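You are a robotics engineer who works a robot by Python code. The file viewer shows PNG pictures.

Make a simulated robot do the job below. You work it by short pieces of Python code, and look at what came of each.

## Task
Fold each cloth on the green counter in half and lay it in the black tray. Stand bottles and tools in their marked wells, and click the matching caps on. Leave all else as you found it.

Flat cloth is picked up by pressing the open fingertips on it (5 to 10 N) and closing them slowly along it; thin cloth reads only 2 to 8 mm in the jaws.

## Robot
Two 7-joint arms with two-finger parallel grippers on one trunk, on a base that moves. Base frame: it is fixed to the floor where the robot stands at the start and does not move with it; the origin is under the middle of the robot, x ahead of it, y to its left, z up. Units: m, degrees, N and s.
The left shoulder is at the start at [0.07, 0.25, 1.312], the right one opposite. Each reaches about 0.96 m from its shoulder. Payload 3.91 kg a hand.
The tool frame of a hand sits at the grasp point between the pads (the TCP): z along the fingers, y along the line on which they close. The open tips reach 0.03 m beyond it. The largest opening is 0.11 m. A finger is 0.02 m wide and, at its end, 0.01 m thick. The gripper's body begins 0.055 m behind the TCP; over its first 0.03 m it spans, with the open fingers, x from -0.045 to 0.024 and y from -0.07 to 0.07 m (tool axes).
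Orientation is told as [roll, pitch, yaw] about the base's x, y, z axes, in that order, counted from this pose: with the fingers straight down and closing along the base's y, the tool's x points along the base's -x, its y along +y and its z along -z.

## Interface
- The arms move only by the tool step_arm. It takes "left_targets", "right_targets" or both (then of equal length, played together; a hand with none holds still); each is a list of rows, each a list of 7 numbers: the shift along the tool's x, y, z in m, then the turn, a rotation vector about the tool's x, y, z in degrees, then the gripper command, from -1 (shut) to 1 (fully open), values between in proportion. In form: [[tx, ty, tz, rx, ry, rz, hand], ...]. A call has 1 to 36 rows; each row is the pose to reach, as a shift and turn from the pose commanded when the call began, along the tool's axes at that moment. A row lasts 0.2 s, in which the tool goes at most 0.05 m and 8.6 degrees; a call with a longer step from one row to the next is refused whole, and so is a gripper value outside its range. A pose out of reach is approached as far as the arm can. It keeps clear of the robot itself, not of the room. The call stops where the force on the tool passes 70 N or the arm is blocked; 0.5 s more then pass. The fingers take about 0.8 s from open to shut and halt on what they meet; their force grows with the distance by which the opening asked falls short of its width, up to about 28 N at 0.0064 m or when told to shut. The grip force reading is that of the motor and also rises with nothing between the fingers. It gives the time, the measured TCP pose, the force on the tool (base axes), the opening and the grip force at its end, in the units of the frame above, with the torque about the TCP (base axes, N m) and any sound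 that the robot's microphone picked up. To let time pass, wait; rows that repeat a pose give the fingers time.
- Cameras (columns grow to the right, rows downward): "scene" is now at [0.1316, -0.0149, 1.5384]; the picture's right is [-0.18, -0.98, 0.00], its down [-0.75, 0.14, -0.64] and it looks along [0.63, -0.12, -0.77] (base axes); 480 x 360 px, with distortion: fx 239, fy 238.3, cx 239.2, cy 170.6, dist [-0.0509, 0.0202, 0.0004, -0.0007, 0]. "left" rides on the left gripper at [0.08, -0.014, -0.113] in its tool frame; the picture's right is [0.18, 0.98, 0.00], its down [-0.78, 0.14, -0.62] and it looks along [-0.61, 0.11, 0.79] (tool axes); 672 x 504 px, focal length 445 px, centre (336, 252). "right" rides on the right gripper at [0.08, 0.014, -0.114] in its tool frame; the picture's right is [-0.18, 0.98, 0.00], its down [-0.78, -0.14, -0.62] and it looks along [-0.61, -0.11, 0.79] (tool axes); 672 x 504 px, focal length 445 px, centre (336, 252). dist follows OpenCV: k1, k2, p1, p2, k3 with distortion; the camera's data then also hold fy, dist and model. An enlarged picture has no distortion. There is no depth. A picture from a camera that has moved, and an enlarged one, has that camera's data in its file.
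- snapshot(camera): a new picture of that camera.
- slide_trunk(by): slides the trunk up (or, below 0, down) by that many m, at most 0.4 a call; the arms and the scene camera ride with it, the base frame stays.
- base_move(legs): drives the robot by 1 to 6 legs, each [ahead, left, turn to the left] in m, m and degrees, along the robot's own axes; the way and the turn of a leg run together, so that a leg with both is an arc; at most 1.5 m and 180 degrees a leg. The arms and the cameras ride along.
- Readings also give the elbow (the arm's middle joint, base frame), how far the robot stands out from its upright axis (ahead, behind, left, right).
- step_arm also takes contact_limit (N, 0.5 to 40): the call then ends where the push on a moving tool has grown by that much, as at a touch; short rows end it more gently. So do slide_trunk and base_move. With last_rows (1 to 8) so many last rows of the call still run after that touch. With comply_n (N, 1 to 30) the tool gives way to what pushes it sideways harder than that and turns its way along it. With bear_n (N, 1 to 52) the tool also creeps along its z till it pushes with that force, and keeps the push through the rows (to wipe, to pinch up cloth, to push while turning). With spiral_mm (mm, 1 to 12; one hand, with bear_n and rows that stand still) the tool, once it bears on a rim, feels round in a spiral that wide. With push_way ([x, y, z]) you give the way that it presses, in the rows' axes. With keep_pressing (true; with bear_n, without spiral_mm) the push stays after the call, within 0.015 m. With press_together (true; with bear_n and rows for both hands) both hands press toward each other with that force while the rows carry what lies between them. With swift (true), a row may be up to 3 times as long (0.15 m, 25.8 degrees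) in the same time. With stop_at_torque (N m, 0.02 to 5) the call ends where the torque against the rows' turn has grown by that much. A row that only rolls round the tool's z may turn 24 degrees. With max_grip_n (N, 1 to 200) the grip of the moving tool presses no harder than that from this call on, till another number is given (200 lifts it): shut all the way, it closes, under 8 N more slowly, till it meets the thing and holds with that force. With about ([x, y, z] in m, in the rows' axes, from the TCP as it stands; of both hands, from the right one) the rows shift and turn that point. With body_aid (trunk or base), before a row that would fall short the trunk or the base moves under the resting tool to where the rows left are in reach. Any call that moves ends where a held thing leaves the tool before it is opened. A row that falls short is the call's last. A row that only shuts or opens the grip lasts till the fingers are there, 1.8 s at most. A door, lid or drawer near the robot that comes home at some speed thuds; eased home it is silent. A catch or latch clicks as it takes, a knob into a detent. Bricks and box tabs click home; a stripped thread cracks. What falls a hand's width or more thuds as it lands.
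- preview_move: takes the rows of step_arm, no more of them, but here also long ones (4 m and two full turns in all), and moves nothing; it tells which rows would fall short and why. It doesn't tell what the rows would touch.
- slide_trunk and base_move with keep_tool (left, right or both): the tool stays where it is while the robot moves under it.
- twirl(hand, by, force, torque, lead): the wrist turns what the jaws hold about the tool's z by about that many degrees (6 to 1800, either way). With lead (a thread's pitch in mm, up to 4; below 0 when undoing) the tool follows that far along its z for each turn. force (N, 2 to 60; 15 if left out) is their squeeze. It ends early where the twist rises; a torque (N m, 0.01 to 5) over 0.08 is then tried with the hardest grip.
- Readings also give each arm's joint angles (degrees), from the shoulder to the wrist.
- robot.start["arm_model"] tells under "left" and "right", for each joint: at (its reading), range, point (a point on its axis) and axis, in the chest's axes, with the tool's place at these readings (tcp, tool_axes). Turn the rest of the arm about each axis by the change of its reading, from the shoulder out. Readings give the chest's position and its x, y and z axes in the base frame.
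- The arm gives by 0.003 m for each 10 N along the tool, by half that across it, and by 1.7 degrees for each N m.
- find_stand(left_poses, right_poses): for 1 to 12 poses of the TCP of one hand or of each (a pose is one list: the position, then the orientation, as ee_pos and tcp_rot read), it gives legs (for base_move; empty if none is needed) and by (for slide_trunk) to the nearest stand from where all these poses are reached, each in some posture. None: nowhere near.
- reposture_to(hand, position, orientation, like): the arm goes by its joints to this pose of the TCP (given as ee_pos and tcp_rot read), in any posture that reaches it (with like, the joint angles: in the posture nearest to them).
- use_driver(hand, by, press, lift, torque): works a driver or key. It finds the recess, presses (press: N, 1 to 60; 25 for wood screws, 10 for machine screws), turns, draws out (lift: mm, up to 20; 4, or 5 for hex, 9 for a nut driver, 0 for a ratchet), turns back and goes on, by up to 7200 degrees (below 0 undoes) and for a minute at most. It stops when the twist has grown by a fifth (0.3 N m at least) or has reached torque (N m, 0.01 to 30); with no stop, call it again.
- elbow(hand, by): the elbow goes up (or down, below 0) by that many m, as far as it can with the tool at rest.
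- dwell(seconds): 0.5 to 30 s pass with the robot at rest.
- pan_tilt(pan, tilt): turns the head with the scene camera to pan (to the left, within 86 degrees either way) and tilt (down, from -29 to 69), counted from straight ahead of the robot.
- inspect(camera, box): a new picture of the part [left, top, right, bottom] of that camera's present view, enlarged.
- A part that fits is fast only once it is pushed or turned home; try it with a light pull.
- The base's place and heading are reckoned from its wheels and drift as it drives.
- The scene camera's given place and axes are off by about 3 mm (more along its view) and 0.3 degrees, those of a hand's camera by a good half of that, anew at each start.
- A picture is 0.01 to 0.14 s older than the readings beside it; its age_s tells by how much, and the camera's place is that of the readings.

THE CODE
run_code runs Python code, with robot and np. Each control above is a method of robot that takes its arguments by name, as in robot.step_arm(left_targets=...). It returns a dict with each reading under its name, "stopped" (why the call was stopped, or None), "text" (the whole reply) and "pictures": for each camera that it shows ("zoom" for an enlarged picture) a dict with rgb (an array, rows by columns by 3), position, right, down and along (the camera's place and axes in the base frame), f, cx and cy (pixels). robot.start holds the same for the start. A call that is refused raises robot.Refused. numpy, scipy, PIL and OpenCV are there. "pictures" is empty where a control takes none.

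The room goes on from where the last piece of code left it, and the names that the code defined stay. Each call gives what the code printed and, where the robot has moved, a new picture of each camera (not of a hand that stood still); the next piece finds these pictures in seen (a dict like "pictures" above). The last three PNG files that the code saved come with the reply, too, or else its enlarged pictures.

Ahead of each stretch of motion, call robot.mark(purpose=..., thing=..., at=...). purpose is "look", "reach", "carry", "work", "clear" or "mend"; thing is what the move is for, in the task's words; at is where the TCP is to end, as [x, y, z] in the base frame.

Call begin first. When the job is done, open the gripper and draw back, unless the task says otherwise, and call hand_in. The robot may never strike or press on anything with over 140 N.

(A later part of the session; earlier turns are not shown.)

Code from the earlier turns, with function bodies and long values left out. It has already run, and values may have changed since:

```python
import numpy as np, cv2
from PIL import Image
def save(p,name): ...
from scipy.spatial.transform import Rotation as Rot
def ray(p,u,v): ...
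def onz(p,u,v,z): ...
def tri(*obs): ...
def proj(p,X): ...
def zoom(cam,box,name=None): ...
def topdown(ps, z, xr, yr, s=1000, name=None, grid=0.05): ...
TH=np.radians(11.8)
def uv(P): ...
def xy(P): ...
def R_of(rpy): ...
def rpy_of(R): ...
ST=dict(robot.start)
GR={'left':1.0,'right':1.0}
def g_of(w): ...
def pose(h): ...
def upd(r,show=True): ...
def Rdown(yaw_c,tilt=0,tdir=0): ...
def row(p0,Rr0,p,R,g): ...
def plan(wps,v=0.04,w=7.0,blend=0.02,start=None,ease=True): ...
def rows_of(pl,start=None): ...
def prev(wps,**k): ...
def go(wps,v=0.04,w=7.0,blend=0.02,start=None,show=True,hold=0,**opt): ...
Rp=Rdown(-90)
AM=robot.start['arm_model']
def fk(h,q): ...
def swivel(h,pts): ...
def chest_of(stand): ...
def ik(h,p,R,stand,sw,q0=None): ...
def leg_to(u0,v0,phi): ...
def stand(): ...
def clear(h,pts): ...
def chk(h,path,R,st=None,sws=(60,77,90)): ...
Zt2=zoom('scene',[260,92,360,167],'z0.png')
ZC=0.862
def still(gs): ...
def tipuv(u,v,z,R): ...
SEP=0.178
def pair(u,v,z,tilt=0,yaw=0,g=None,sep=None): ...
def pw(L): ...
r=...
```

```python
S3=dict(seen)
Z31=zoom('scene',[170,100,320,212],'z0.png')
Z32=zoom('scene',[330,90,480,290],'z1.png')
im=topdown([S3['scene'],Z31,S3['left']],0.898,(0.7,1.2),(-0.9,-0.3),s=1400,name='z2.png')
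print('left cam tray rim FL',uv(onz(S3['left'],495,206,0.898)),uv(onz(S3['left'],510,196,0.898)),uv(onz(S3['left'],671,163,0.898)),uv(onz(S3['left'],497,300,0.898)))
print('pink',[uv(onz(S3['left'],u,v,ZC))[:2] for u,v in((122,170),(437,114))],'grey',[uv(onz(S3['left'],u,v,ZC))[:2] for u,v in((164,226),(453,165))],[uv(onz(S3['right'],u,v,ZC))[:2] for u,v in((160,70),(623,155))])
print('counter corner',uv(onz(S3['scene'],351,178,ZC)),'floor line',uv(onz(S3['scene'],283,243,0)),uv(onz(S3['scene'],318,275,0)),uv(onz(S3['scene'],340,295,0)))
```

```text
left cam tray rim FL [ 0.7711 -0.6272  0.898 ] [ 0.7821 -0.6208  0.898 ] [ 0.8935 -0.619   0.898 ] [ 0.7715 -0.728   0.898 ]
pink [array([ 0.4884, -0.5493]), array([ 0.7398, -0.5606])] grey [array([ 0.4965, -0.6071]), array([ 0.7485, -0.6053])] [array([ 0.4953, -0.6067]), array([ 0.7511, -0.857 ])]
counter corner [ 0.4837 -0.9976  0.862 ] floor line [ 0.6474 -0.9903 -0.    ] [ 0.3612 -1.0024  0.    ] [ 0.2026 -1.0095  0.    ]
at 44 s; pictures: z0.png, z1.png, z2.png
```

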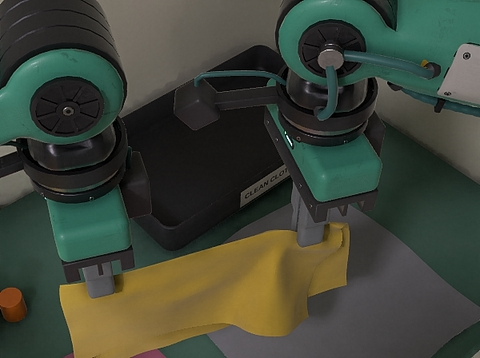

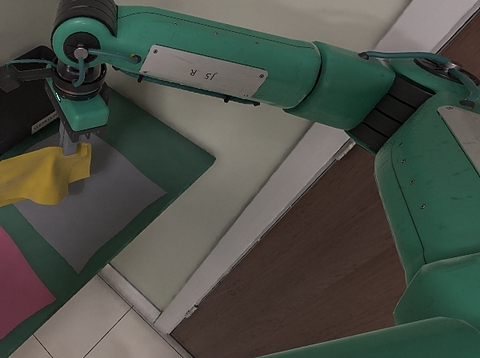

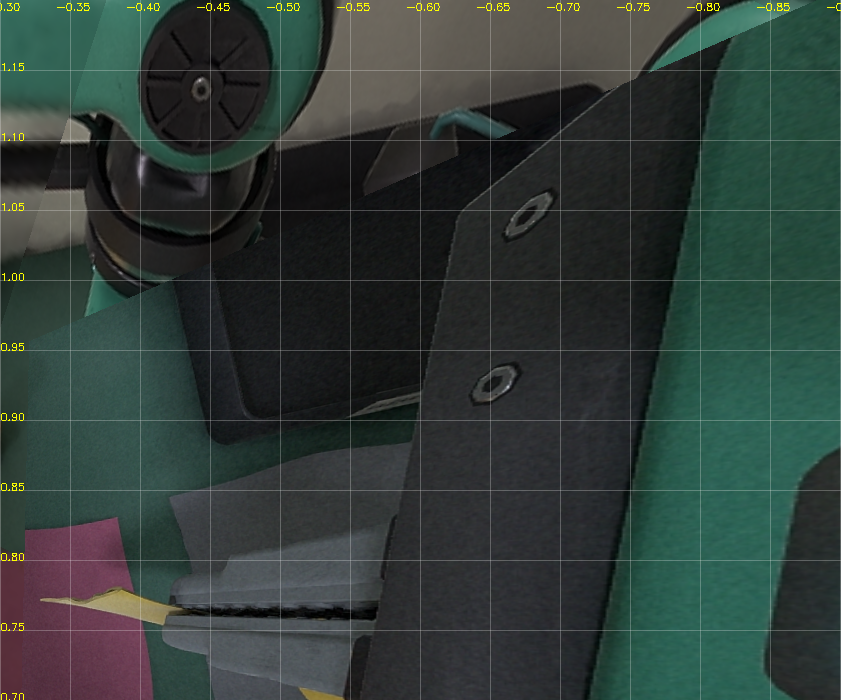

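```python
def bright(p,name,gam=0.5): Image.fromarray((255*(p['rgb']/255.)**gam).astype(np.uint8)).save(name)
Z33=zoom('scene',[195,108,275,188]);bright(Z33,'z0.png')
Z34=zoom('left',[440,140,672,360]);bright(Z34,'z1.png')
bright(Zt2,'z2.png')
print(Z33['rgb'].shape,Z34['rgb'].shape)
```

```text
(358, 480, 3) (504, 672, 3)
at 44 s; pictures: z0.png, z1.png, z2.png
```

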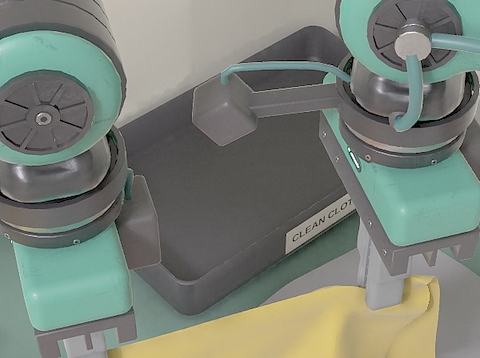

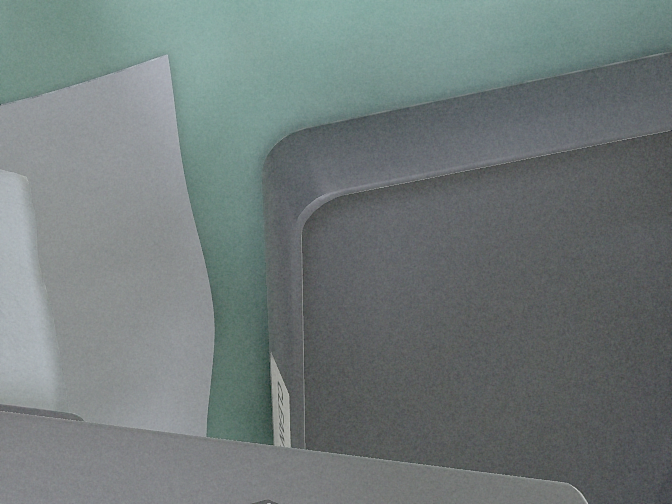

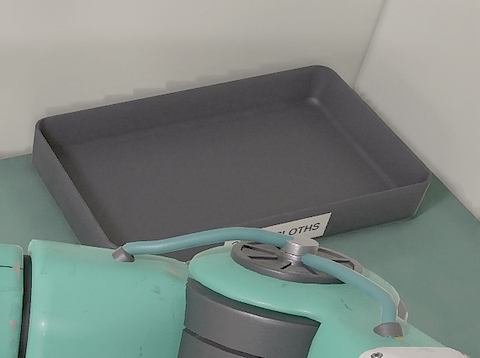

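```python
print('foot',uv(onz(Z34,320,125,ZC)),uv(onz(Z34,670,53,ZC)),uv(onz(Z34,265,190,ZC)),uv(onz(Z34,274,440,ZC)))
for z in(0.895,0.9,0.905):
    print(z,'rim L',uv(onz(Z34,345,195,z)),uv(onz(Z34,670,132,z)),uv(onz(Z34,303,240,z)),uv(onz(Z34,305,445,z)))
    print('   scene FL',uv(onz(Z33,185,284,z)),'BR',uv(onz(Z33,315,26,z)),'back',uv(onz(Z33,125,125,z)),'front',uv(onz(Z33,345,186,z)))
print('scene foot',uv(onz(Z33,188,315,ZC)),'tri FL rim',tri((Z33,185,284),(Z34,312,207)),uv(tri((Z33,185,284),(Z34,312,207))[0]))
print('wall',uv(onz(Z31,0,205,ZC)),uv(onz(Z31,479,172,ZC)))
```

```text
foot [ 0.7999 -0.645   0.862 ] [ 0.9185 -0.6431  0.862 ] [ 0.7798 -0.6697  0.862 ] [ 0.7819 -0.8141  0.862 ]
0.895 rim L [ 0.7979 -0.6534  0.895 ] [ 0.9019 -0.6519  0.895 ] [ 0.7839 -0.67    0.895 ] [ 0.7856 -0.7808  0.895 ]
   scene FL [ 0.7873 -0.6463  0.895 ] BR [ 0.9661 -0.9472  0.895 ] back [ 0.9692 -0.7193  0.895 ] front [ 0.7849 -0.8169  0.895 ]
0.9 rim L [ 0.7961 -0.6495  0.9   ] [ 0.8983 -0.648   0.9   ] [ 0.7823 -0.6658  0.9   ] [ 0.784  -0.7748  0.9   ]
   scene FL [ 0.7839 -0.644   0.9   ] BR [ 0.9612 -0.9425  0.9   ] back [ 0.9644 -0.7164  0.9   ] front [ 0.7815 -0.8132  0.9   ]
0.905 rim L [ 0.7943 -0.6456  0.905 ] [ 0.8947 -0.6441  0.905 ] [ 0.7808 -0.6616  0.905 ] [ 0.7824 -0.7687  0.905 ]
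   scene FL [ 0.7804 -0.6416  0.905 ] BR [ 0.9564 -0.9378  0.905 ] back [ 0.9595 -0.7135  0.905 ] front [ 0.7781 -0.8095  0.905 ]
scene foot [ 0.7829 -0.6437  0.862 ] tri FL rim (array([ 0.8955, -0.4692,  0.9084]), [0.0027, 0.0027]) [ 0.7806 -0.6424  0.9084]
wall [ 0.9697 -0.5307  0.862 ] [ 0.6329 -1.0115  0.862 ]
at 44 s; pictures: none, as the robot has not moved
```

```python
def chkplan(wps,sw={'left':84,'right':75},step=3,**k):
    pl=plan(wps,**k);out={}
    for h,o in pl.items():
        q=ST[h+'_joint angles'];res=[]
        for p,R,g in o[::step]+[o[-1]]:
            q,e,s,pts=ik(h,p,R,stand(),sw[h],q);res.append((round(e*1000),)+clear(h,pts))
        out[h]=res;print(h,'max err',max(a[0] for a in res),'lamp',min(a[1] for a in res),'wall',[a[2] for a in res] if h=='right' else '')
VT=-0.794
W=pw([pair(0.78,-0.66,1.045,22,-10),pair(0.905,VT,1.03,40,0)])
chkplan(W,v=0.03,blend=0.03);r=prev(W,v=0.03,blend=0.03)
print(swivel('right',fk('right',ST['right_joint angles'])[2]))
```

```text
left max err 0 lamp 0.213 wall 
right max err 0 lamp 0.746 wall [0.03, 0.032, 0.039, 0.046, 0.059, 0.028, 0.027]
17 rows: every row is in reach
76.85983886773958
at 44 s; pictures: scene
```

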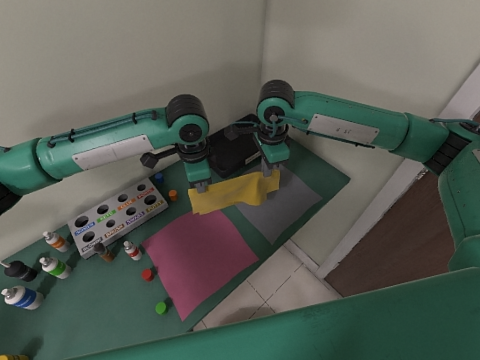

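```python
r=go(W,v=0.03,blend=0.03)
Z41=zoom('scene',[180,70,320,175],'z0.png')
```

```text
t 47.7 stopped: None
  left p [ 1.0118 -0.5101  1.052 ] uv [ 0.8861 -0.7062] rot [39.9, 0.1, -78.4] F [0.4, 0.0, -0.4] w 0.0022 gf 24.9 elb_uv [ 0.7236 -0.336   1.2501] q [81.3, -7.1, -93.3, 50.1, 44.3, -82.7, 2.7]
  right p [ 1.0479 -0.6837  1.0521] uv [ 0.8859 -0.8835] rot [39.9, 0.1, -78.3] F [1.6, 0.6, 0.9] w 0.0024 gf 27.8 elb_uv [ 0.392  -0.8328  1.2009] q [71.2, 27.0, -67.7, 56.0, -107.9, 51.4, -95.4]
   ["left joints allow a turn about the tool's z of: [180.0, -190.0]", "right joints allow a turn about the tool's z of: [280.0, -70.0]", 'stops so far: 1']
at 48 s; pictures: scene, right, left, z0.png
```

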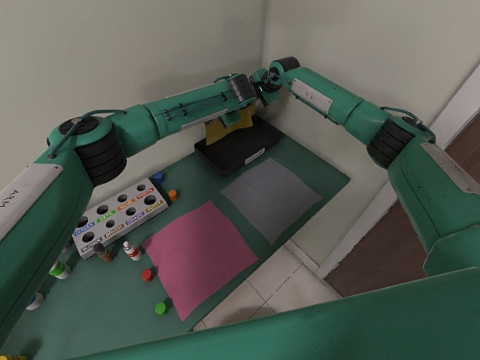

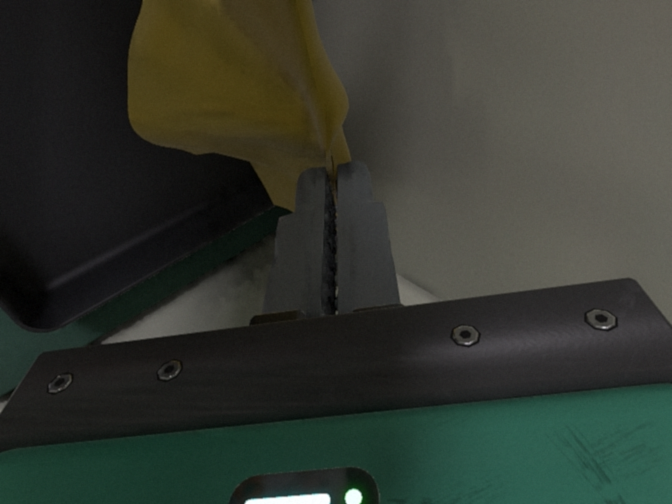

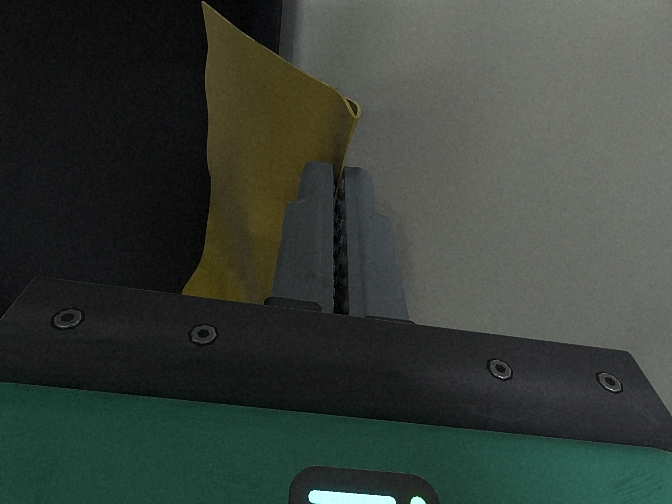

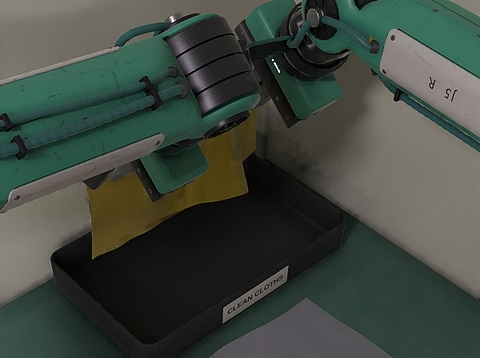

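```python
S4=dict(seen)
a=tri((Z41,92,259),(S4['left'],202,2));print('bottom left corner',uv(a[0]),a[1])
a=tri((Z41,248,192),(S4['right'],135,130));print('flute bottom',uv(a[0]),a[1])
for u in(0.90,0.91,0.92):
    o,d=ray(Z41,92,259);o=uv(o);d=uv(d);print(o+d*(u-o[0])/d[0])
```

```text
bottom left corner [ 0.913  -0.6709  0.9123] [0.0022, 0.0022]
flute bottom [ 0.8709 -0.8664  0.9297] [0.002, 0.002]
[ 0.9    -0.6611  0.9282]
[ 0.91   -0.6667  0.9172]
[ 0.92   -0.6724  0.9063]
at 48 s; pictures: none, as the robot has not moved
```

```python
W=pw([pair(0.932,VT,0.99,40),pair(0.915,VT,0.975,40),pair(0.875,VT,0.952,37),pair(0.845,VT,0.922,32),pair(0.826,VT,0.889,28)])
r=go(W,v=0.012,blend=0.008)
Z42=zoom('scene',[180,95,300,185],'z0.png')
```

```text
t 52.8 stopped: None
  left p [ 0.9389 -0.5239  0.9154] uv [ 0.8119 -0.7048] rot [28.1, -0.2, -78.1] F [0.2, 0.2, -0.1] w 0.0022 gf 24.9 elb_uv [ 0.6928 -0.3416  1.175 ] q [69.6, -10.0, -92.9, 47.0, 45.5, -77.9, 5.7]
  right p [ 0.9764 -0.6986  0.9151] uv [ 0.8129 -0.8835] rot [28.2, 0.0, -78.3] F [1.1, 0.8, 0.6] w 0.0024 gf 27.7 elb_uv [ 0.3576 -0.8359  1.1561] q [63.0, 30.2, -72.5, 57.8, -109.3, 52.1, -94.7]
   ["left joints allow a turn about the tool's z of: [180.0, -180.0]", "right joints allow a turn about the tool's z of: [280.0, -70.0]", 'stops so far: 1']
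at 53 s; pictures: scene, right, left, z0.png
```

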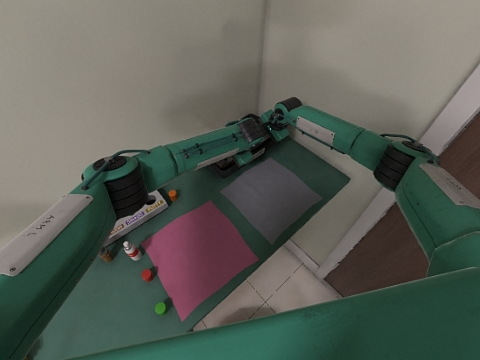

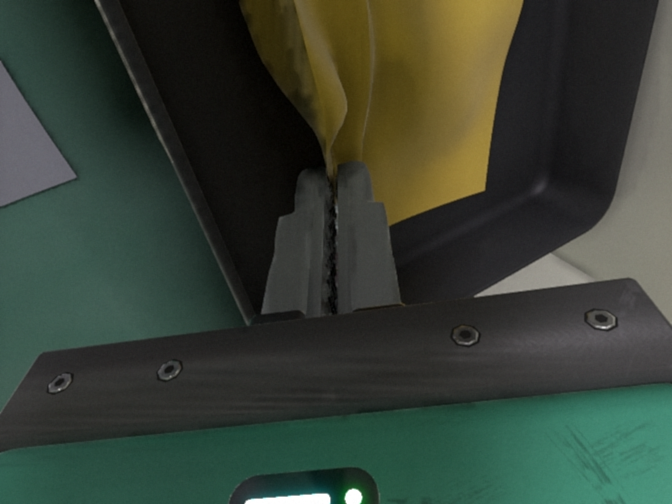

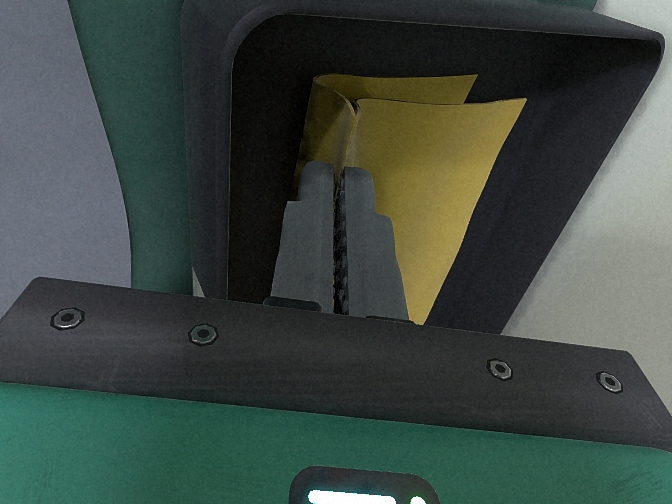

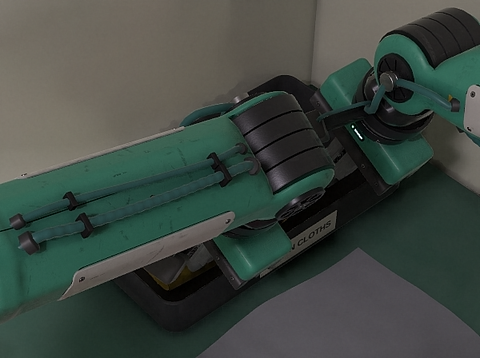

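```python
S5=dict(seen)
print('top L',uv(onz(S5['left'],527,98,0.870)),'bot L',uv(onz(S5['left'],478,75,0.867)),'bulge',uv(onz(S5['left'],313,78,0.873)),'top R',uv(onz(S5['right'],485,190,0.870)),'R bulge',uv(onz(S5['right'],255,45,0.873)))
Z=zoom('left',[280,50,540,245]);bright(Z,'z0.png',0.7)
Z=zoom('right',[220,0,540,240]);bright(Z,'z1.png',0.7)
```

```text
top L [ 0.9361 -0.6801  0.87  ] bot L [ 0.9016 -0.671   0.867 ] bulge [ 0.8187 -0.6716  0.873 ] top R [ 0.9163 -0.9327  0.87  ] R bulge [ 0.8162 -0.8336  0.873 ]
at 53 s; pictures: z0.png, z1.png
```

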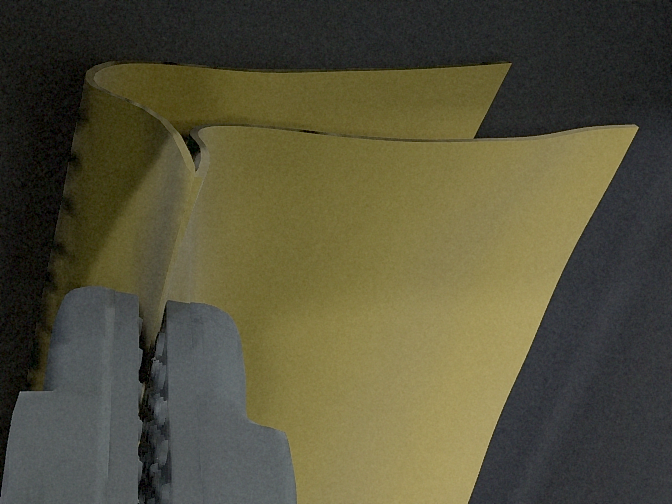

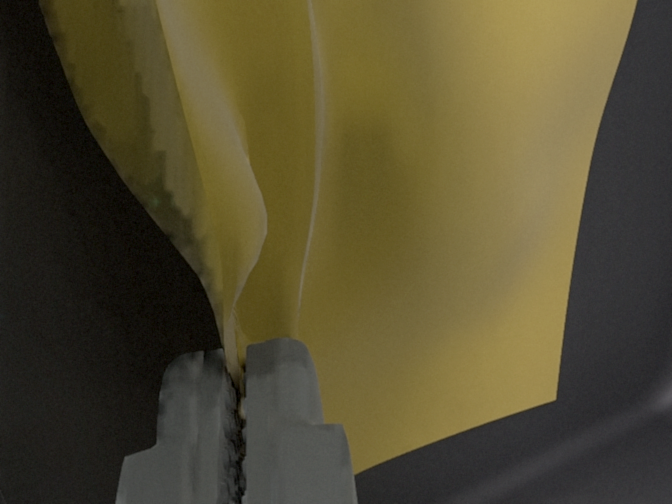

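```python
robot.mark(purpose='mend',thing='yellow cloth: layers 3 cm apart',at=list(pair(0.822,VT,0.88,22)[0][0]))
W=pw([pair(0.86,VT,0.965,33),pair(0.925,VT,1.0,42),pair(0.938,VT,0.997,42)])
r=go(W,v=0.02,blend=0.008,hold=2,show=False)
if not r['stopped']:
    W=pw([pair(0.936,VT,0.985,42),pair(0.915,VT,0.965,42),pair(0.858,VT,0.900,34),pair(0.840,VT,0.884,28),pair(0.820,VT,0.880,21)])
    r=go(W,v=0.012,blend=0.006)
```

```text
t 60.2 stopped: None
  left p [ 0.9368 -0.5242  0.9079] uv [ 0.8098 -0.7047] rot [21.2, 0.3, -78.2] F [0.1, 0.2, -0.1] w 0.0022 gf 25.3 elb_uv [ 0.6893 -0.3442  1.1691] q [68.7, -10.6, -88.8, 43.3, 49.8, -77.6, -0.1]
  right p [ 0.9722 -0.6987  0.9083] uv [ 0.8088 -0.8827] rot [21.0, 0.0, -78.5] F [1.2, 0.8, 0.2] w 0.0024 gf 28.2 elb_uv [ 0.3776 -0.8278  1.1631] q [65.1, 27.5, -74.6, 53.4, -107.8, 58.5, -95.5]
   ["left joints allow a turn about the tool's z of: [170.0, -190.0]", "right joints allow a turn about the tool's z of: [280.0, -70.0]", 'stops so far: 1']
at 60 s; pictures: scene, right, left
```

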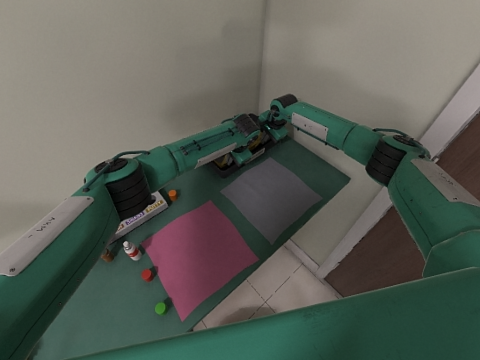

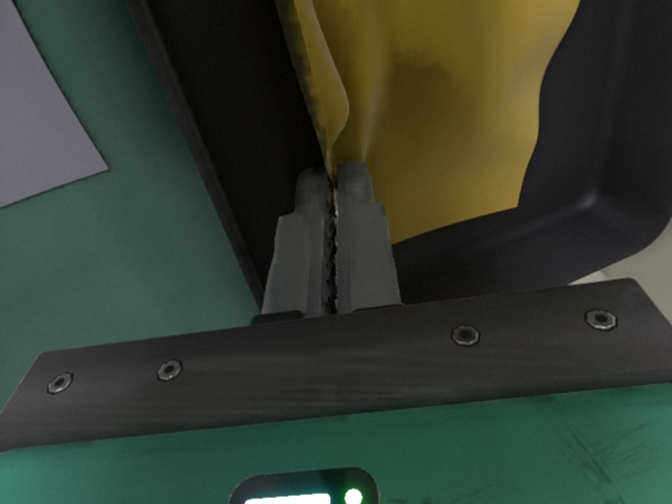

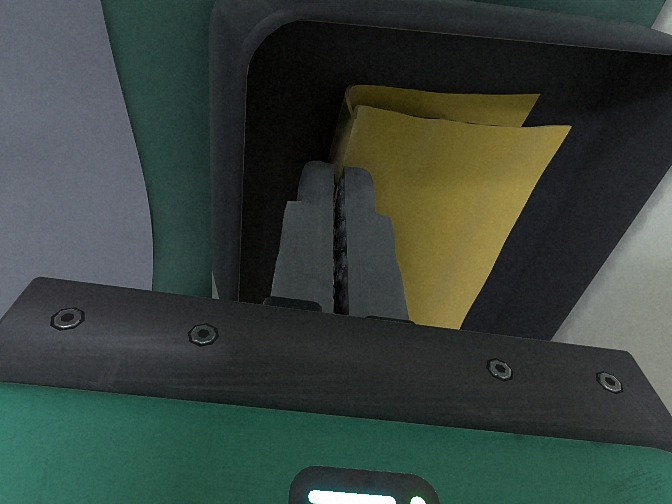

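```python
S5=dict(seen)
for z in(0.868,0.875): print(z,'top L',uv(onz(S5['left'],572,125,z)),'bot L',uv(onz(S5['left'],540,94,z)),'bend',uv(onz(S5['left'],350,87,z)),'top R',uv(onz(S5['right'],517,207,z)))
Z=zoom('left',[300,50,600,275]);bright(Z,'z0.png',0.7)
Z=zoom('right',[260,0,600,255]);bright(Z,'z1.png',0.7)
```

```text
0.868 top L [ 0.9405 -0.684   0.868 ] bot L [ 0.9125 -0.6709  0.868 ] bend [ 0.8247 -0.6725  0.868 ] top R [ 0.9123 -0.936   0.868 ]
0.875 top L [ 0.9314 -0.6812  0.875 ] bot L [ 0.9047 -0.6687  0.875 ] bend [ 0.8212 -0.6702  0.875 ] top R [ 0.9063 -0.9299  0.875 ]
at 60 s; pictures: z0.png, z1.png
```

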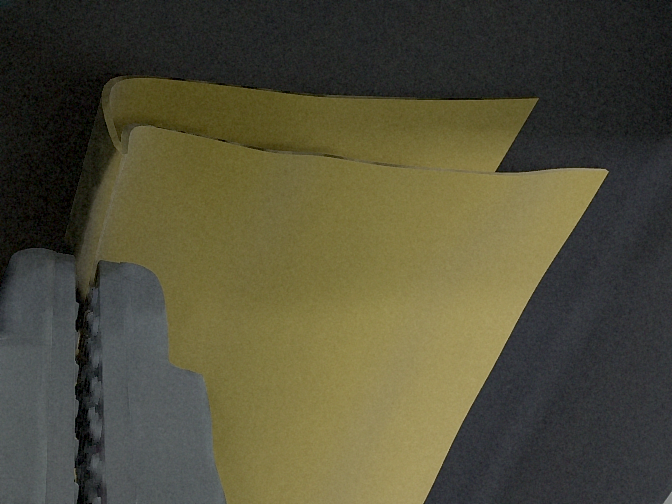

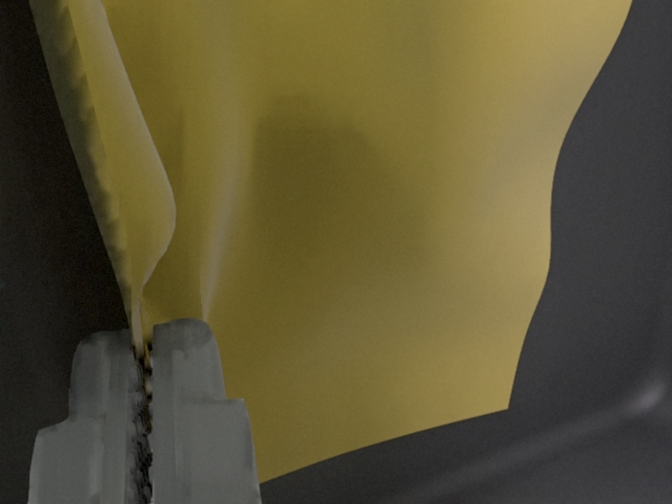

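```python
robot.mark(purpose='carry',thing='yellow cloth',at=list(pair(0.811,VT,0.87,8)[0][0]))
W=pw([pair(0.811,VT,0.871,8)])
r=go(W,v=0.005,w=4,blend=0.002,contact_limit=4)
S5=dict(left=robot.snapshot(camera='left')['pictures']['left'],right=robot.snapshot(camera='right')['pictures']['right'])
```

```text
t 62.2 stopped: None
  left p [ 0.934  -0.5255  0.9008] uv [ 0.8068 -0.7054] rot [7.8, -0.3, -78.2] F [0.5, 0.0, -0.2] w 0.0022 gf 25.0 elb_uv [ 0.6807 -0.3508  1.1669] q [67.7, -12.1, -81.6, 35.3, 58.8, -77.6, -10.9]
  right p [ 0.9705 -0.6994  0.9004] uv [ 0.807  -0.8831] rot [8.0, 0.1, -78.3] F [0.3, 0.8, 1.0] w 0.0024 gf 28.2 elb_uv [ 0.425  -0.7968  1.1761] q [68.7, 19.8, -77.1, 39.7, -105.6, 69.9, -100.6]
   ["left joints allow a turn about the tool's z of: [160.0, -190.0]", "right joints allow a turn about the tool's z of: [280.0, -70.0]", 'stops so far: 1']
at 62 s; pictures: scene, right, left
```

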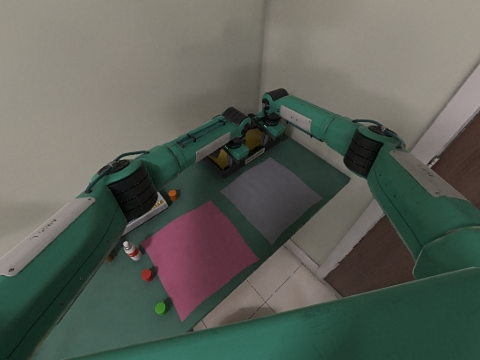

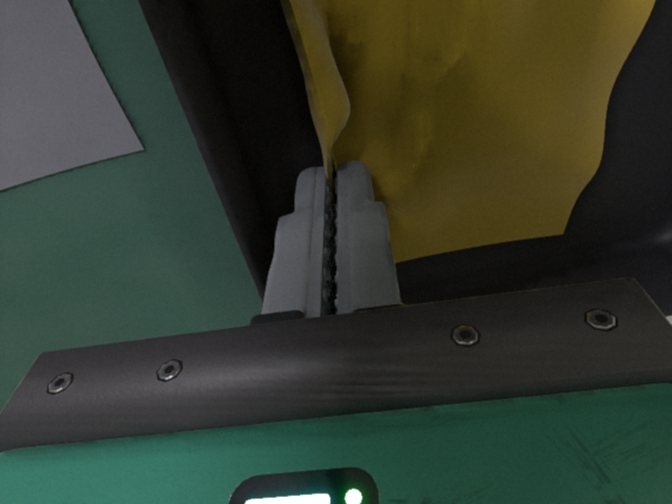

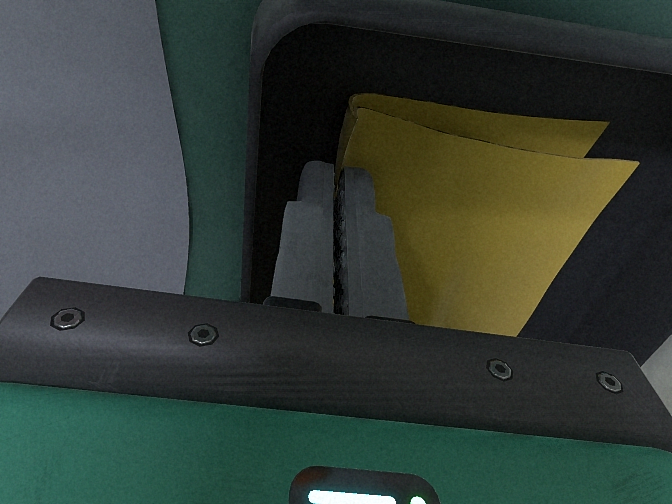

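```python
robot.mark(purpose='clear',thing='yellow cloth',at=list(pair(0.80,VT,0.96,10)[0][0]))
g=g_of(0.014)
r=upd(robot.step_arm(left_targets=still([g,g]),right_targets=still([g,g])),False);GR['left']=GR['right']=g
r=go(pw([pair(0.808,VT,0.91,8,g=g),pair(0.805,VT+0.005,0.96,8,g=g_of(0.02))]),v=0.015,blend=0.008)
```

```text
t 69.7 stopped: None
  left p [ 0.9267 -0.521   0.9897] uv [ 0.8006 -0.6995] rot [8.0, -0.2, -78.2] F [0.3, 0.7, -1.0] w 0.0203 gf 0.1 elb_uv [ 0.717  -0.3288  1.2021] q [73.5, -6.7, -80.2, 49.4, 61.8, -86.9, -4.9]
  right p [ 0.9639 -0.6949  0.9901] uv [ 0.8014 -0.8773] rot [7.6, -0.1, -78.2] F [0.5, 0.3, 0.2] w 0.0204 gf 0.1 elb_uv [ 0.4053 -0.8284  1.2138] q [74.1, 25.5, -76.9, 52.3, -104.8, 78.2, -94.0]
   ["left joints allow a turn about the tool's z of: [170.0, -190.0]", "right joints allow a turn about the tool's z of: [270.0, -70.0]", 'stops so far: 1']
at 70 s; pictures: scene, right, left
```

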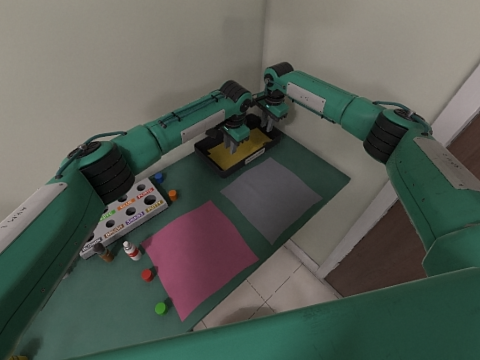

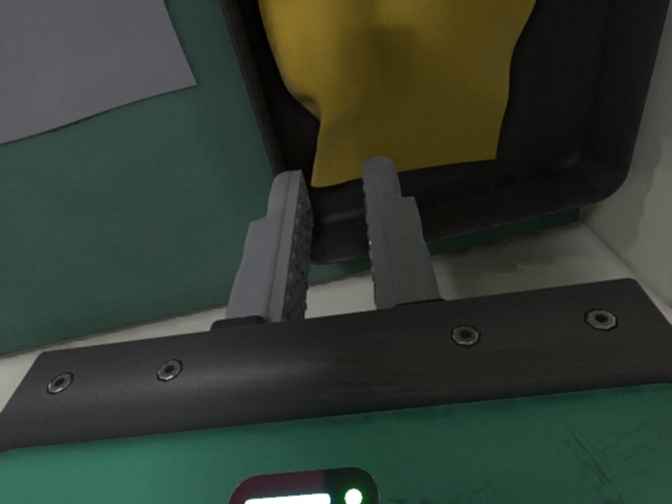

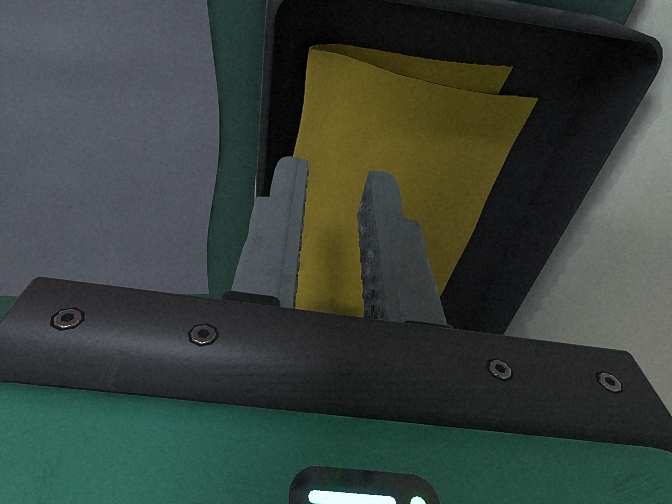

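```python
def topuv(ps,z,ur,vr,s=1500,name=None,grid=0.02,gam=0.7):
    Rz=Rot.from_euler('z',-TH).as_matrix();qs=[]
    for p in ps:
        q=dict(p)
        for k in('position','right','down','along'): q[k]=Rz@np.array(p[k])
        q['rgb']=(255*(p['rgb']/255.)**gam).astype(np.uint8);qs.append(q)
    return topdown(qs,z,ur,vr,s,name,grid)
S6=dict(seen)
a=topuv([S6['left']],0.868,(0.76,0.98),(-0.97,-0.62),s=2000);b=topuv([S6['right']],0.868,(0.76,0.98),(-0.97,-0.62),s=2000)
Image.fromarray(np.vstack([a,b])).save('z0.png')
Z61=zoom('scene',[130,190,270,330]);Z62=zoom('scene',[210,145,330,255])
topuv([S6['scene'],Z61,Z62],ZC,(0.44,0.80),(-0.90,-0.24),s=1800,name='z1.png',gam=0.8);
```

```text
at 70 s; pictures: z0.png, z1.png
```

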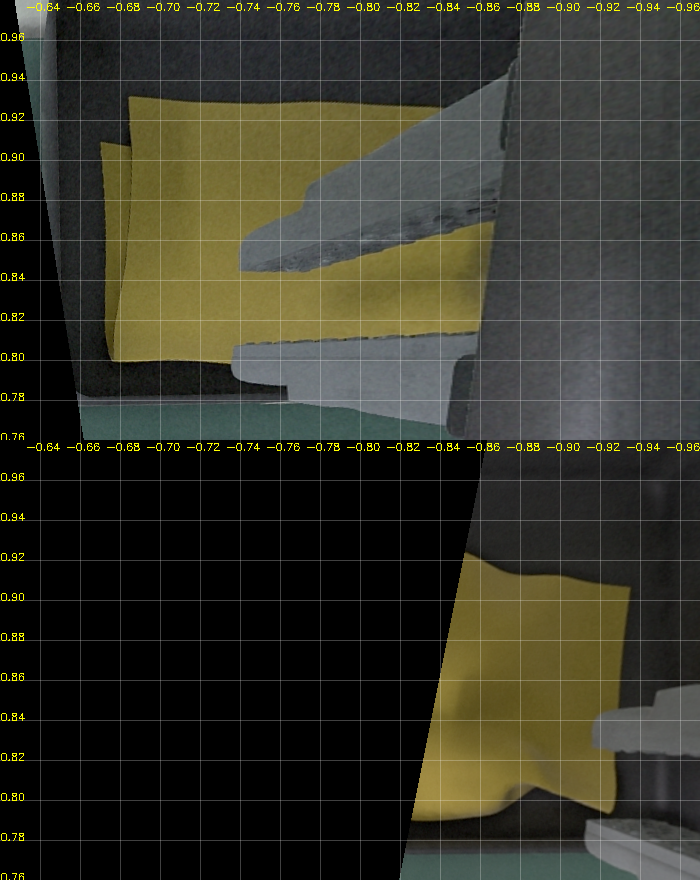

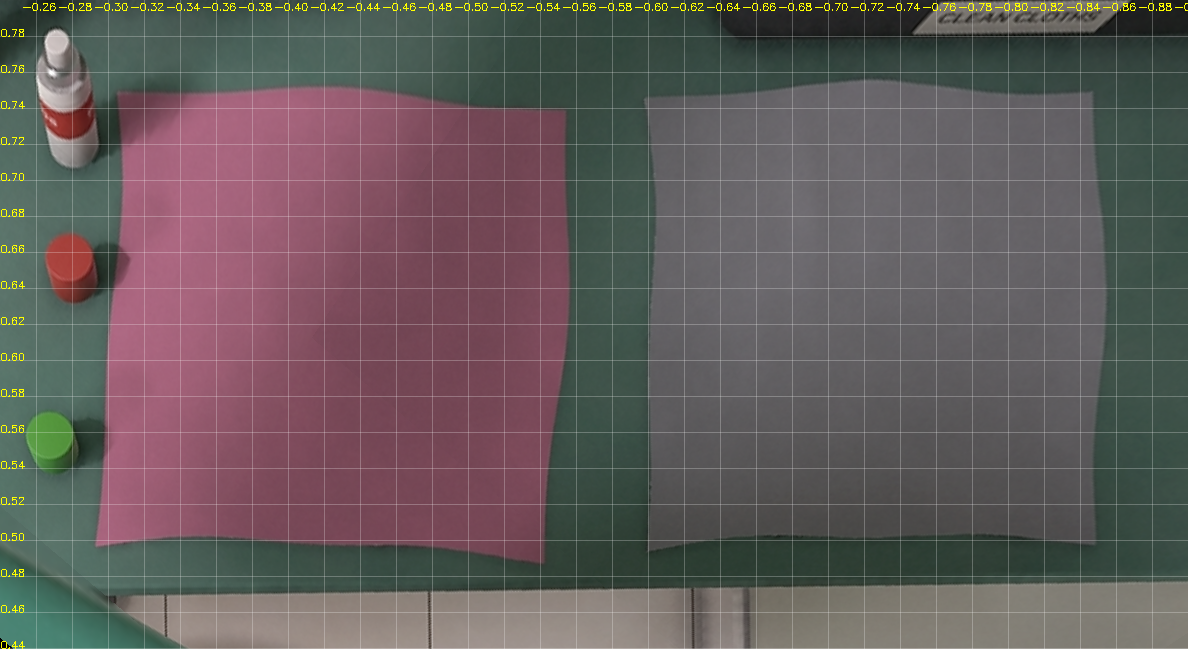

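```python
def enh(p,name,lo=2,hi=99.7,mask=None):
    im=p['rgb'].astype(float);g=cv2.GaussianBlur(im[...,0]+im[...,1],(0,0),1.6)
    m=(im[...,0]>im[...,2]*1.8+8) if mask is None else mask
    a,b=np.percentile(g[m],[lo,hi]);Image.fromarray((np.clip((g-a)/(b-a),0,1)*255).astype(np.uint8)).save(name)
Z=zoom('right',[240,0,560,240]);enh(Z,'z0.png')
Z=zoom('scene',[200,120,280,180]);bright(Z,'z1.png',0.7)
enh(S5['right'],'z2.png')
```

```text
at 70 s; pictures: z0.png, z1.png, z2.png
```

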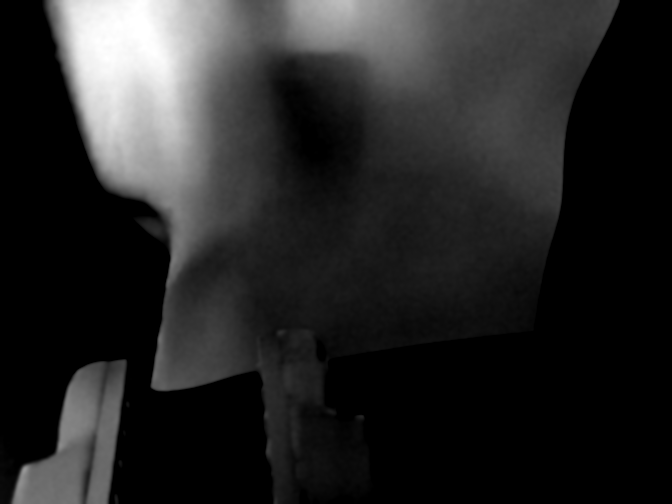

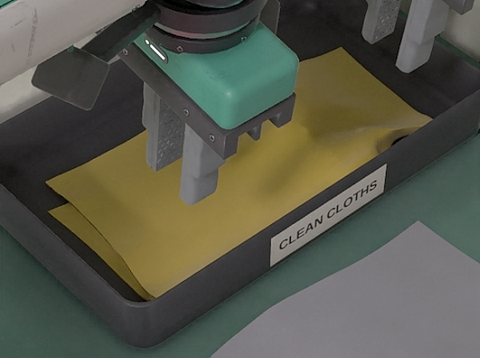

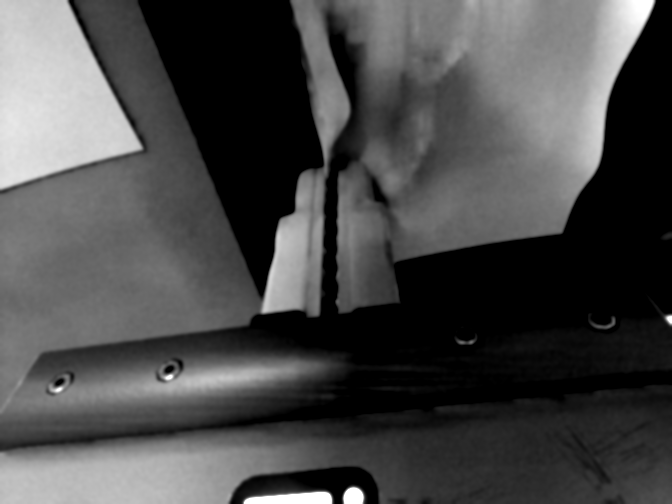

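```python
def cpose(u,v,z,yaw,tilt,tdir=None):
    """pose whose lowest fingertip edge (camera side) is at u,v,z"""
    R=Rdown(yaw,tilt,yaw if tdir is None else tdir);return xy([u,v,z])-0.03*R[:,2]-0.008*R[:,0],R
def hull(p,R):
    pts=[[x,y,z] for x in(-0.045,0.024) for y in(-.072,.072) for z in(-.055,-.085)]+[[x,y,z] for x in(-0.04,0.03) for y in(-.07,.07) for z in(-.115,)]+[[-0.068,y,z] for y in(-.03,.03) for z in(-.10,-.16)]
    cam=[[x,y,z] for x in(0.06,0.105) for y in(-.035,.035) for z in(-.095,-.14)]
    U=np.array([uv(p+R@np.array(a)) for a in pts]);C=np.array([uv(p+R@np.array(a)) for a in cam])
    return 'umax %.3f vmin %.3f zmin %.3f | cam zmin %.3f umax %.3f'%(U[:,0].max(),U[:,1].min(),U[:,2].min(),C[:,2].min(),C[:,0].max())
st=stand()
for zt in(1.311,1.2,1.16):
    print('trunk',zt)
    for h,nm,(p,R) in[('left','pinch',cpose(0.914,-0.703,0.867,-40,25)),('right','pinch',cpose(0.892,-0.916,0.867,-45,27)),
                      ('left','hang',cpose(0.925,-0.695,1.12,-40,30)),('right','hang',cpose(0.925,-0.905,1.12,-45,32)),
                      ('left','near',cpose(0.80,-0.695,0.98,-40,25)),('right','near',cpose(0.80,-0.905,0.98,-45,27)),
                      ('left','end',cpose(0.915,-0.695,0.872,-40,28)),('right','end',cpose(0.915,-0.905,0.872,-45,32,-35))]:
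        q,e,s,pts=ik(h,p,R,st[:3]+(zt,),75,ST[h+'_joint angles'])
        print(' ',h,nm,'e=%.0f'%(e*1000),q.round(0),'elb',uv(pts[3]).round(2),clear(h,pts),hull(p,R) if zt>1.3 else '')
```

```text
trunk 1.311
  left pinch e=0 [ 67.  -5. -83.  35.  55. -56.  37.] elb [ 0.71 -0.32  1.16] (0.253, 0.262) umax 0.970 vmin -0.766 zmin 0.937 | cam zmin 0.939 umax 0.860
  right pinch e=2 [  70.   -0.  -73.    6. -122.   48. -152.] elb [ 0.51 -0.69  1.18] (0.74, 0.061) umax 0.949 vmin -0.973 zmin 0.935 | cam zmin 0.934 umax 0.844
  left hang e=0 [ 83.   5. -76.  59.  57. -75.  43.] elb [ 0.77 -0.27  1.27] (0.247, 0.281) umax 0.974 vmin -0.752 zmin 1.186 | cam zmin 1.180 umax 0.865
  right hang e=0 [  85.   12.  -75.   37. -125.   70. -138.] elb [ 0.48 -0.77  1.28] (0.746, 0.083) umax 0.976 vmin -0.956 zmin 1.184 | cam zmin 1.175 umax 0.872
  left near e=0 [ 72.   4. -83.  71.  50. -76.  59.] elb [ 0.76 -0.27  1.19] (0.246, 0.27) umax 0.856 vmin -0.758 zmin 1.050 | cam zmin 1.052 umax 0.746
  right near e=0 [  69.   31.  -72.   68. -130.   72. -127.] elb [ 0.36 -0.85  1.19] (0.746, 0.061) umax 0.857 vmin -0.962 zmin 1.048 | cam zmin 1.047 umax 0.752
  left end e=0 [ 67.  -1. -83.  43.  50. -56.  42.] elb [ 0.73 -0.29  1.16] (0.25, 0.277) umax 0.967 vmin -0.755 zmin 0.940 | cam zmin 0.937 umax 0.857
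  right end e=0 [  70.    2.  -76.   12. -119.   42. -149.] elb [ 0.5  -0.7   1.18] (0.744, 0.067) umax 0.958 vmin -0.964 zmin 0.929 | cam zmin 0.924 umax 0.854
trunk 1.2
  left pinch e=0 [ 74.   0. -80.  48.  56. -67.  41.] elb [ 0.75 -0.29  1.1 ] (0.244, 0.262) 
  right pinch e=0 [  75.   13.  -75.   35. -125.   63. -139.] elb [ 0.47 -0.77  1.11] (0.743, 0.06) 
  left hang e=0 [ 92.   4. -73.  56.  62. -82.  40.] elb [ 0.77 -0.28  1.22] (0.242, 0.281) 
  right hang e=0 [  94.   10.  -74.   32. -121.   77. -143.] elb [ 0.49 -0.76  1.24] (0.743, 0.083) 
  left near e=0 [ 80.   4. -78.  74.  56. -85.  58.] elb [ 0.77 -0.27  1.14] (0.241, 0.27) 
  right near e=0 [  78.   33.  -72.   72. -124.   81. -128.] elb [ 0.37 -0.86  1.14] (0.743, 0.048) 
  left end e=0 [ 74.   4. -80.  55.  53. -67.  44.] elb [ 0.76 -0.27  1.09] (0.242, 0.277) 
  right end e=0 [  74.   14.  -75.   38. -125.   57. -137.] elb [ 0.46 -0.78  1.1 ] (0.743, 0.067) 
trunk 1.16
  left pinch e=0 [ 77.   1. -79.  51.  57. -71.  41.] elb [ 0.75 -0.29  1.08] (0.244, 0.262) 
  right pinch e=0 [  78.   15.  -75.   39. -124.   67. -139.] elb [ 0.46 -0.78  1.08] (0.743, 0.06) 
  left hang e=0 [ 95.   2. -71.  53.  64. -85.  38.] elb [ 0.77 -0.28  1.2 ] (0.243, 0.281) 
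  right hang e=0 [  98.    7.  -74.   27. -120.   78. -146.] elb [ 0.5  -0.74  1.22] (0.743, 0.083) 
  left near e=0 [ 83.   4. -76.  74.  58. -87.  57.] elb [ 0.77 -0.28  1.12] (0.242, 0.27) 
  right near e=0 [  81.   33.  -72.   72. -122.   83. -129.] elb [ 0.37 -0.86  1.12] (0.743, 0.046) 
  left end e=0 [ 76.   4. -79.  57.  54. -70.  44.] elb [ 0.76 -0.27  1.07] (0.241, 0.277) 
  right end e=0 [  77.   16.  -75.   41. -124.   61. -136.] elb [ 0.46 -0.79  1.08] (0.743, 0.067)
at 70 s; pictures: none, as the robot has not moved
```

```python
print('wall L',uv(onz(S6['left'],628,22,ZC)),'corner R',uv(onz(S6['right'],579,221,ZC)),'side wall',uv(onz(S6['right'],0,356,ZC)),uv(onz(S6['right'],200,313,ZC)))
print('rim R',uv(onz(S6['right'],500,228,0.904)),uv(onz(S6['right'],640,110,0.904)),uv(onz(S6['right'],250,100,0.904)))
for y,t in((-25,30),(-30,32),(-20,30)): print('L',y,t,hull(*cpose(0.914,-0.703,0.867,y,t)))
for y,t in((-45,30),(-35,30)): print('R',y,t,hull(*cpose(0.892,-0.916,0.867,y,t)))
print('corners',uv(onz(S6['left'],538,98,0.868)),uv(onz(S6['left'],513,66,0.867)),uv(onz(S6['right'],495,158,0.868)))
```

```text
wall L [ 0.9679 -0.6405  0.862 ] corner R [ 0.9731 -1.0034  0.862 ] side wall [ 0.5468 -1.0066  0.862 ] [ 0.6938 -1.0089  0.862 ]
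rim R [ 0.8952 -0.9597  0.904 ] [ 0.965  -0.9053  0.904 ] [ 0.7777 -0.8577  0.904 ]
L -25 30 umax 0.948 vmin -0.770 zmin 0.933 | cam zmin 0.927 umax 0.831
L -30 32 umax 0.950 vmin -0.765 zmin 0.931 | cam zmin 0.922 umax 0.836
L -20 30 umax 0.942 vmin -0.772 zmin 0.933 | cam zmin 0.927 umax 0.825
R -45 30 umax 0.945 vmin -0.969 zmin 0.933 | cam zmin 0.927 umax 0.841
R -35 30 umax 0.936 vmin -0.977 zmin 0.933 | cam zmin 0.927 umax 0.824
corners [ 0.9321 -0.6842  0.868 ] [ 0.91  -0.67   0.867] [ 0.9066 -0.9346  0.868 ]
at 70 s; pictures: none, as the robot has not moved
```

```python
robot.mark(purpose='mend',thing='yellow cloth: pleat in the lower layer',at=list(cpose(0.915,-0.703,0.867,-28,30)[0]))
r=upd(robot.slide_trunk(by=-0.11,keep_tool='both'));print(stand())
g=g_of(0.024)
pl,Rl=cpose(0.915,-0.704,0.888,-28,30);pr,Rr=cpose(0.891,-0.915,0.888,-45,30)
ml,Rml=cpose(0.87,-0.70,0.945,-45,26);mr,Rmr=cpose(0.86,-0.90,0.945,-55,26)
W={'left':[(ml,Rml,g),(pl,Rl,g)],'right':[(mr,Rmr,g),(pr,Rr,g)]}
r=prev(W,v=0.02,blend=0.01)
if r.get('every row is in reach') is not None and 'every row is in reach' in r['text']:
    r=go(W,v=0.02,w=6,blend=0.01)
```

```text
t 71.8 stopped: None
  left p [ 0.9271 -0.5206  0.9913] uv [ 0.801  -0.6992] rot [8.0, -0.1, -78.2] F [0.3, 0.4, -0.1] w 0.0203 gf 0.1 elb_uv [ 0.7325 -0.3277  1.149 ] q [81.7, -5.5, -76.8, 53.7, 66.9, -95.4, -3.6]
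  right p [ 0.9637 -0.6951  0.9911] uv [ 0.8012 -0.8775] rot [7.7, -0.1, -78.2] F [0.4, 0.7, 0.0] w 0.0204 gf 0.0 elb_uv [ 0.4036 -0.8404  1.152 ] q [81.3, 27.2, -73.9, 56.6, -103.2, 87.8, -92.1]
   ['stops so far: 1']
(np.float64(0.2356), np.float64(-0.2672), np.float64(-29.9), 1.2008)
13 rows: every row is in reach
t 76.0 stopped: None
  left p [ 1.0321 -0.5007  0.9178] uv [ 0.9079 -0.7012] rot [0.1, -30.2, -16.5] F [0.9, 0.5, 0.2] w 0.0232 gf 0.0 elb_uv [ 0.7413 -0.2907  1.082 ] q [71.8, -0.3, -73.6, 53.7, 41.0, -73.7, 55.6]
  right p [ 1.0526 -0.7091  0.9172] uv [ 0.8853 -0.9094] rot [0.3, -30.0, -33.4] F [1.3, 0.4, 0.6] w 0.0234 gf 0.0 elb_uv [ 0.4481 -0.7993  1.132 ] q [79.4, 18.6, -85.9, 45.0, -119.9, 61.6, -131.1]
   ["left joints allow a turn about the tool's z of: [240.0, -140.0]", "right joints allow a turn about the tool's z of: [320.0, -40.0]", 'stops so far: 1']
at 76 s; pictures: scene, right, left
```

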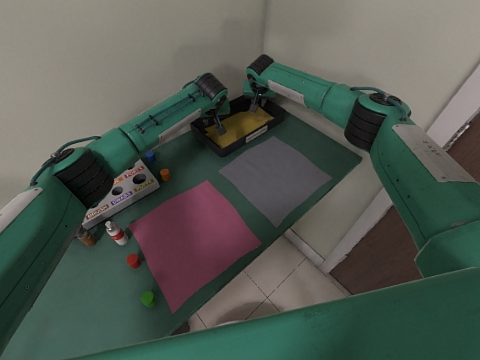

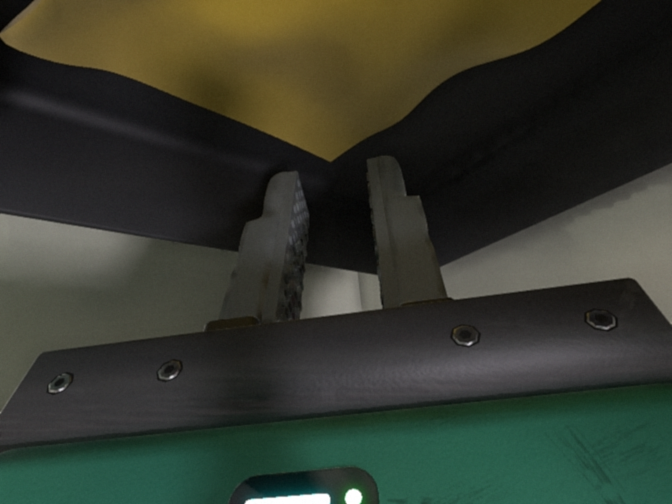

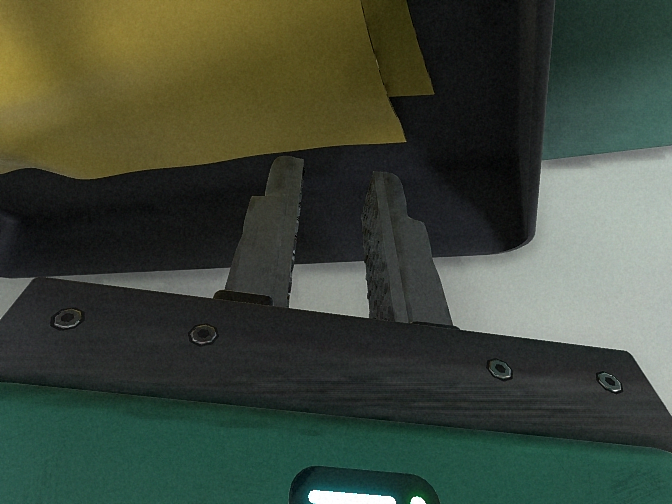

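```python
S7=dict(seen)
a=tri((S7['left'],406,142),(S6['left'],538,98));print('top L',uv(a[0]),a[1])
a=tri((S7['left'],434,95),(S6['left'],513,66));print('bot L',uv(a[0]),a[1])
a=tri((S7['right'],331,161),(S6['right'],495,158));print('top R',uv(a[0]),a[1])
a=tri((S7['right'],1,37),(S6['right'],311,185));print('fold R',uv(a[0]),a[1])
for z in(0.866,0.87): print(z,uv(onz(S7['left'],406,142,z)),uv(onz(S7['right'],331,161,z)))
Z=zoom('scene',[185,55,305,160]);bright(Z,'z0.png',0.7)
```

```text
top L [ 0.9315 -0.6845  0.869 ] [0.0005, 0.0005]
bot L [ 0.9098 -0.6706  0.8676] [0.0007, 0.0007]
top R [ 0.9064 -0.9341  0.8687] [0.0001, 0.0001]
fold R [ 0.7943 -0.92    0.8766] [0.0001, 0.0001]
0.866 [ 0.9357 -0.686   0.866 ] [ 0.9089 -0.9371  0.866 ]
0.87 [ 0.9304 -0.6848  0.87  ] [ 0.9052 -0.9325  0.87  ]
at 76 s; pictures: z0.png
```

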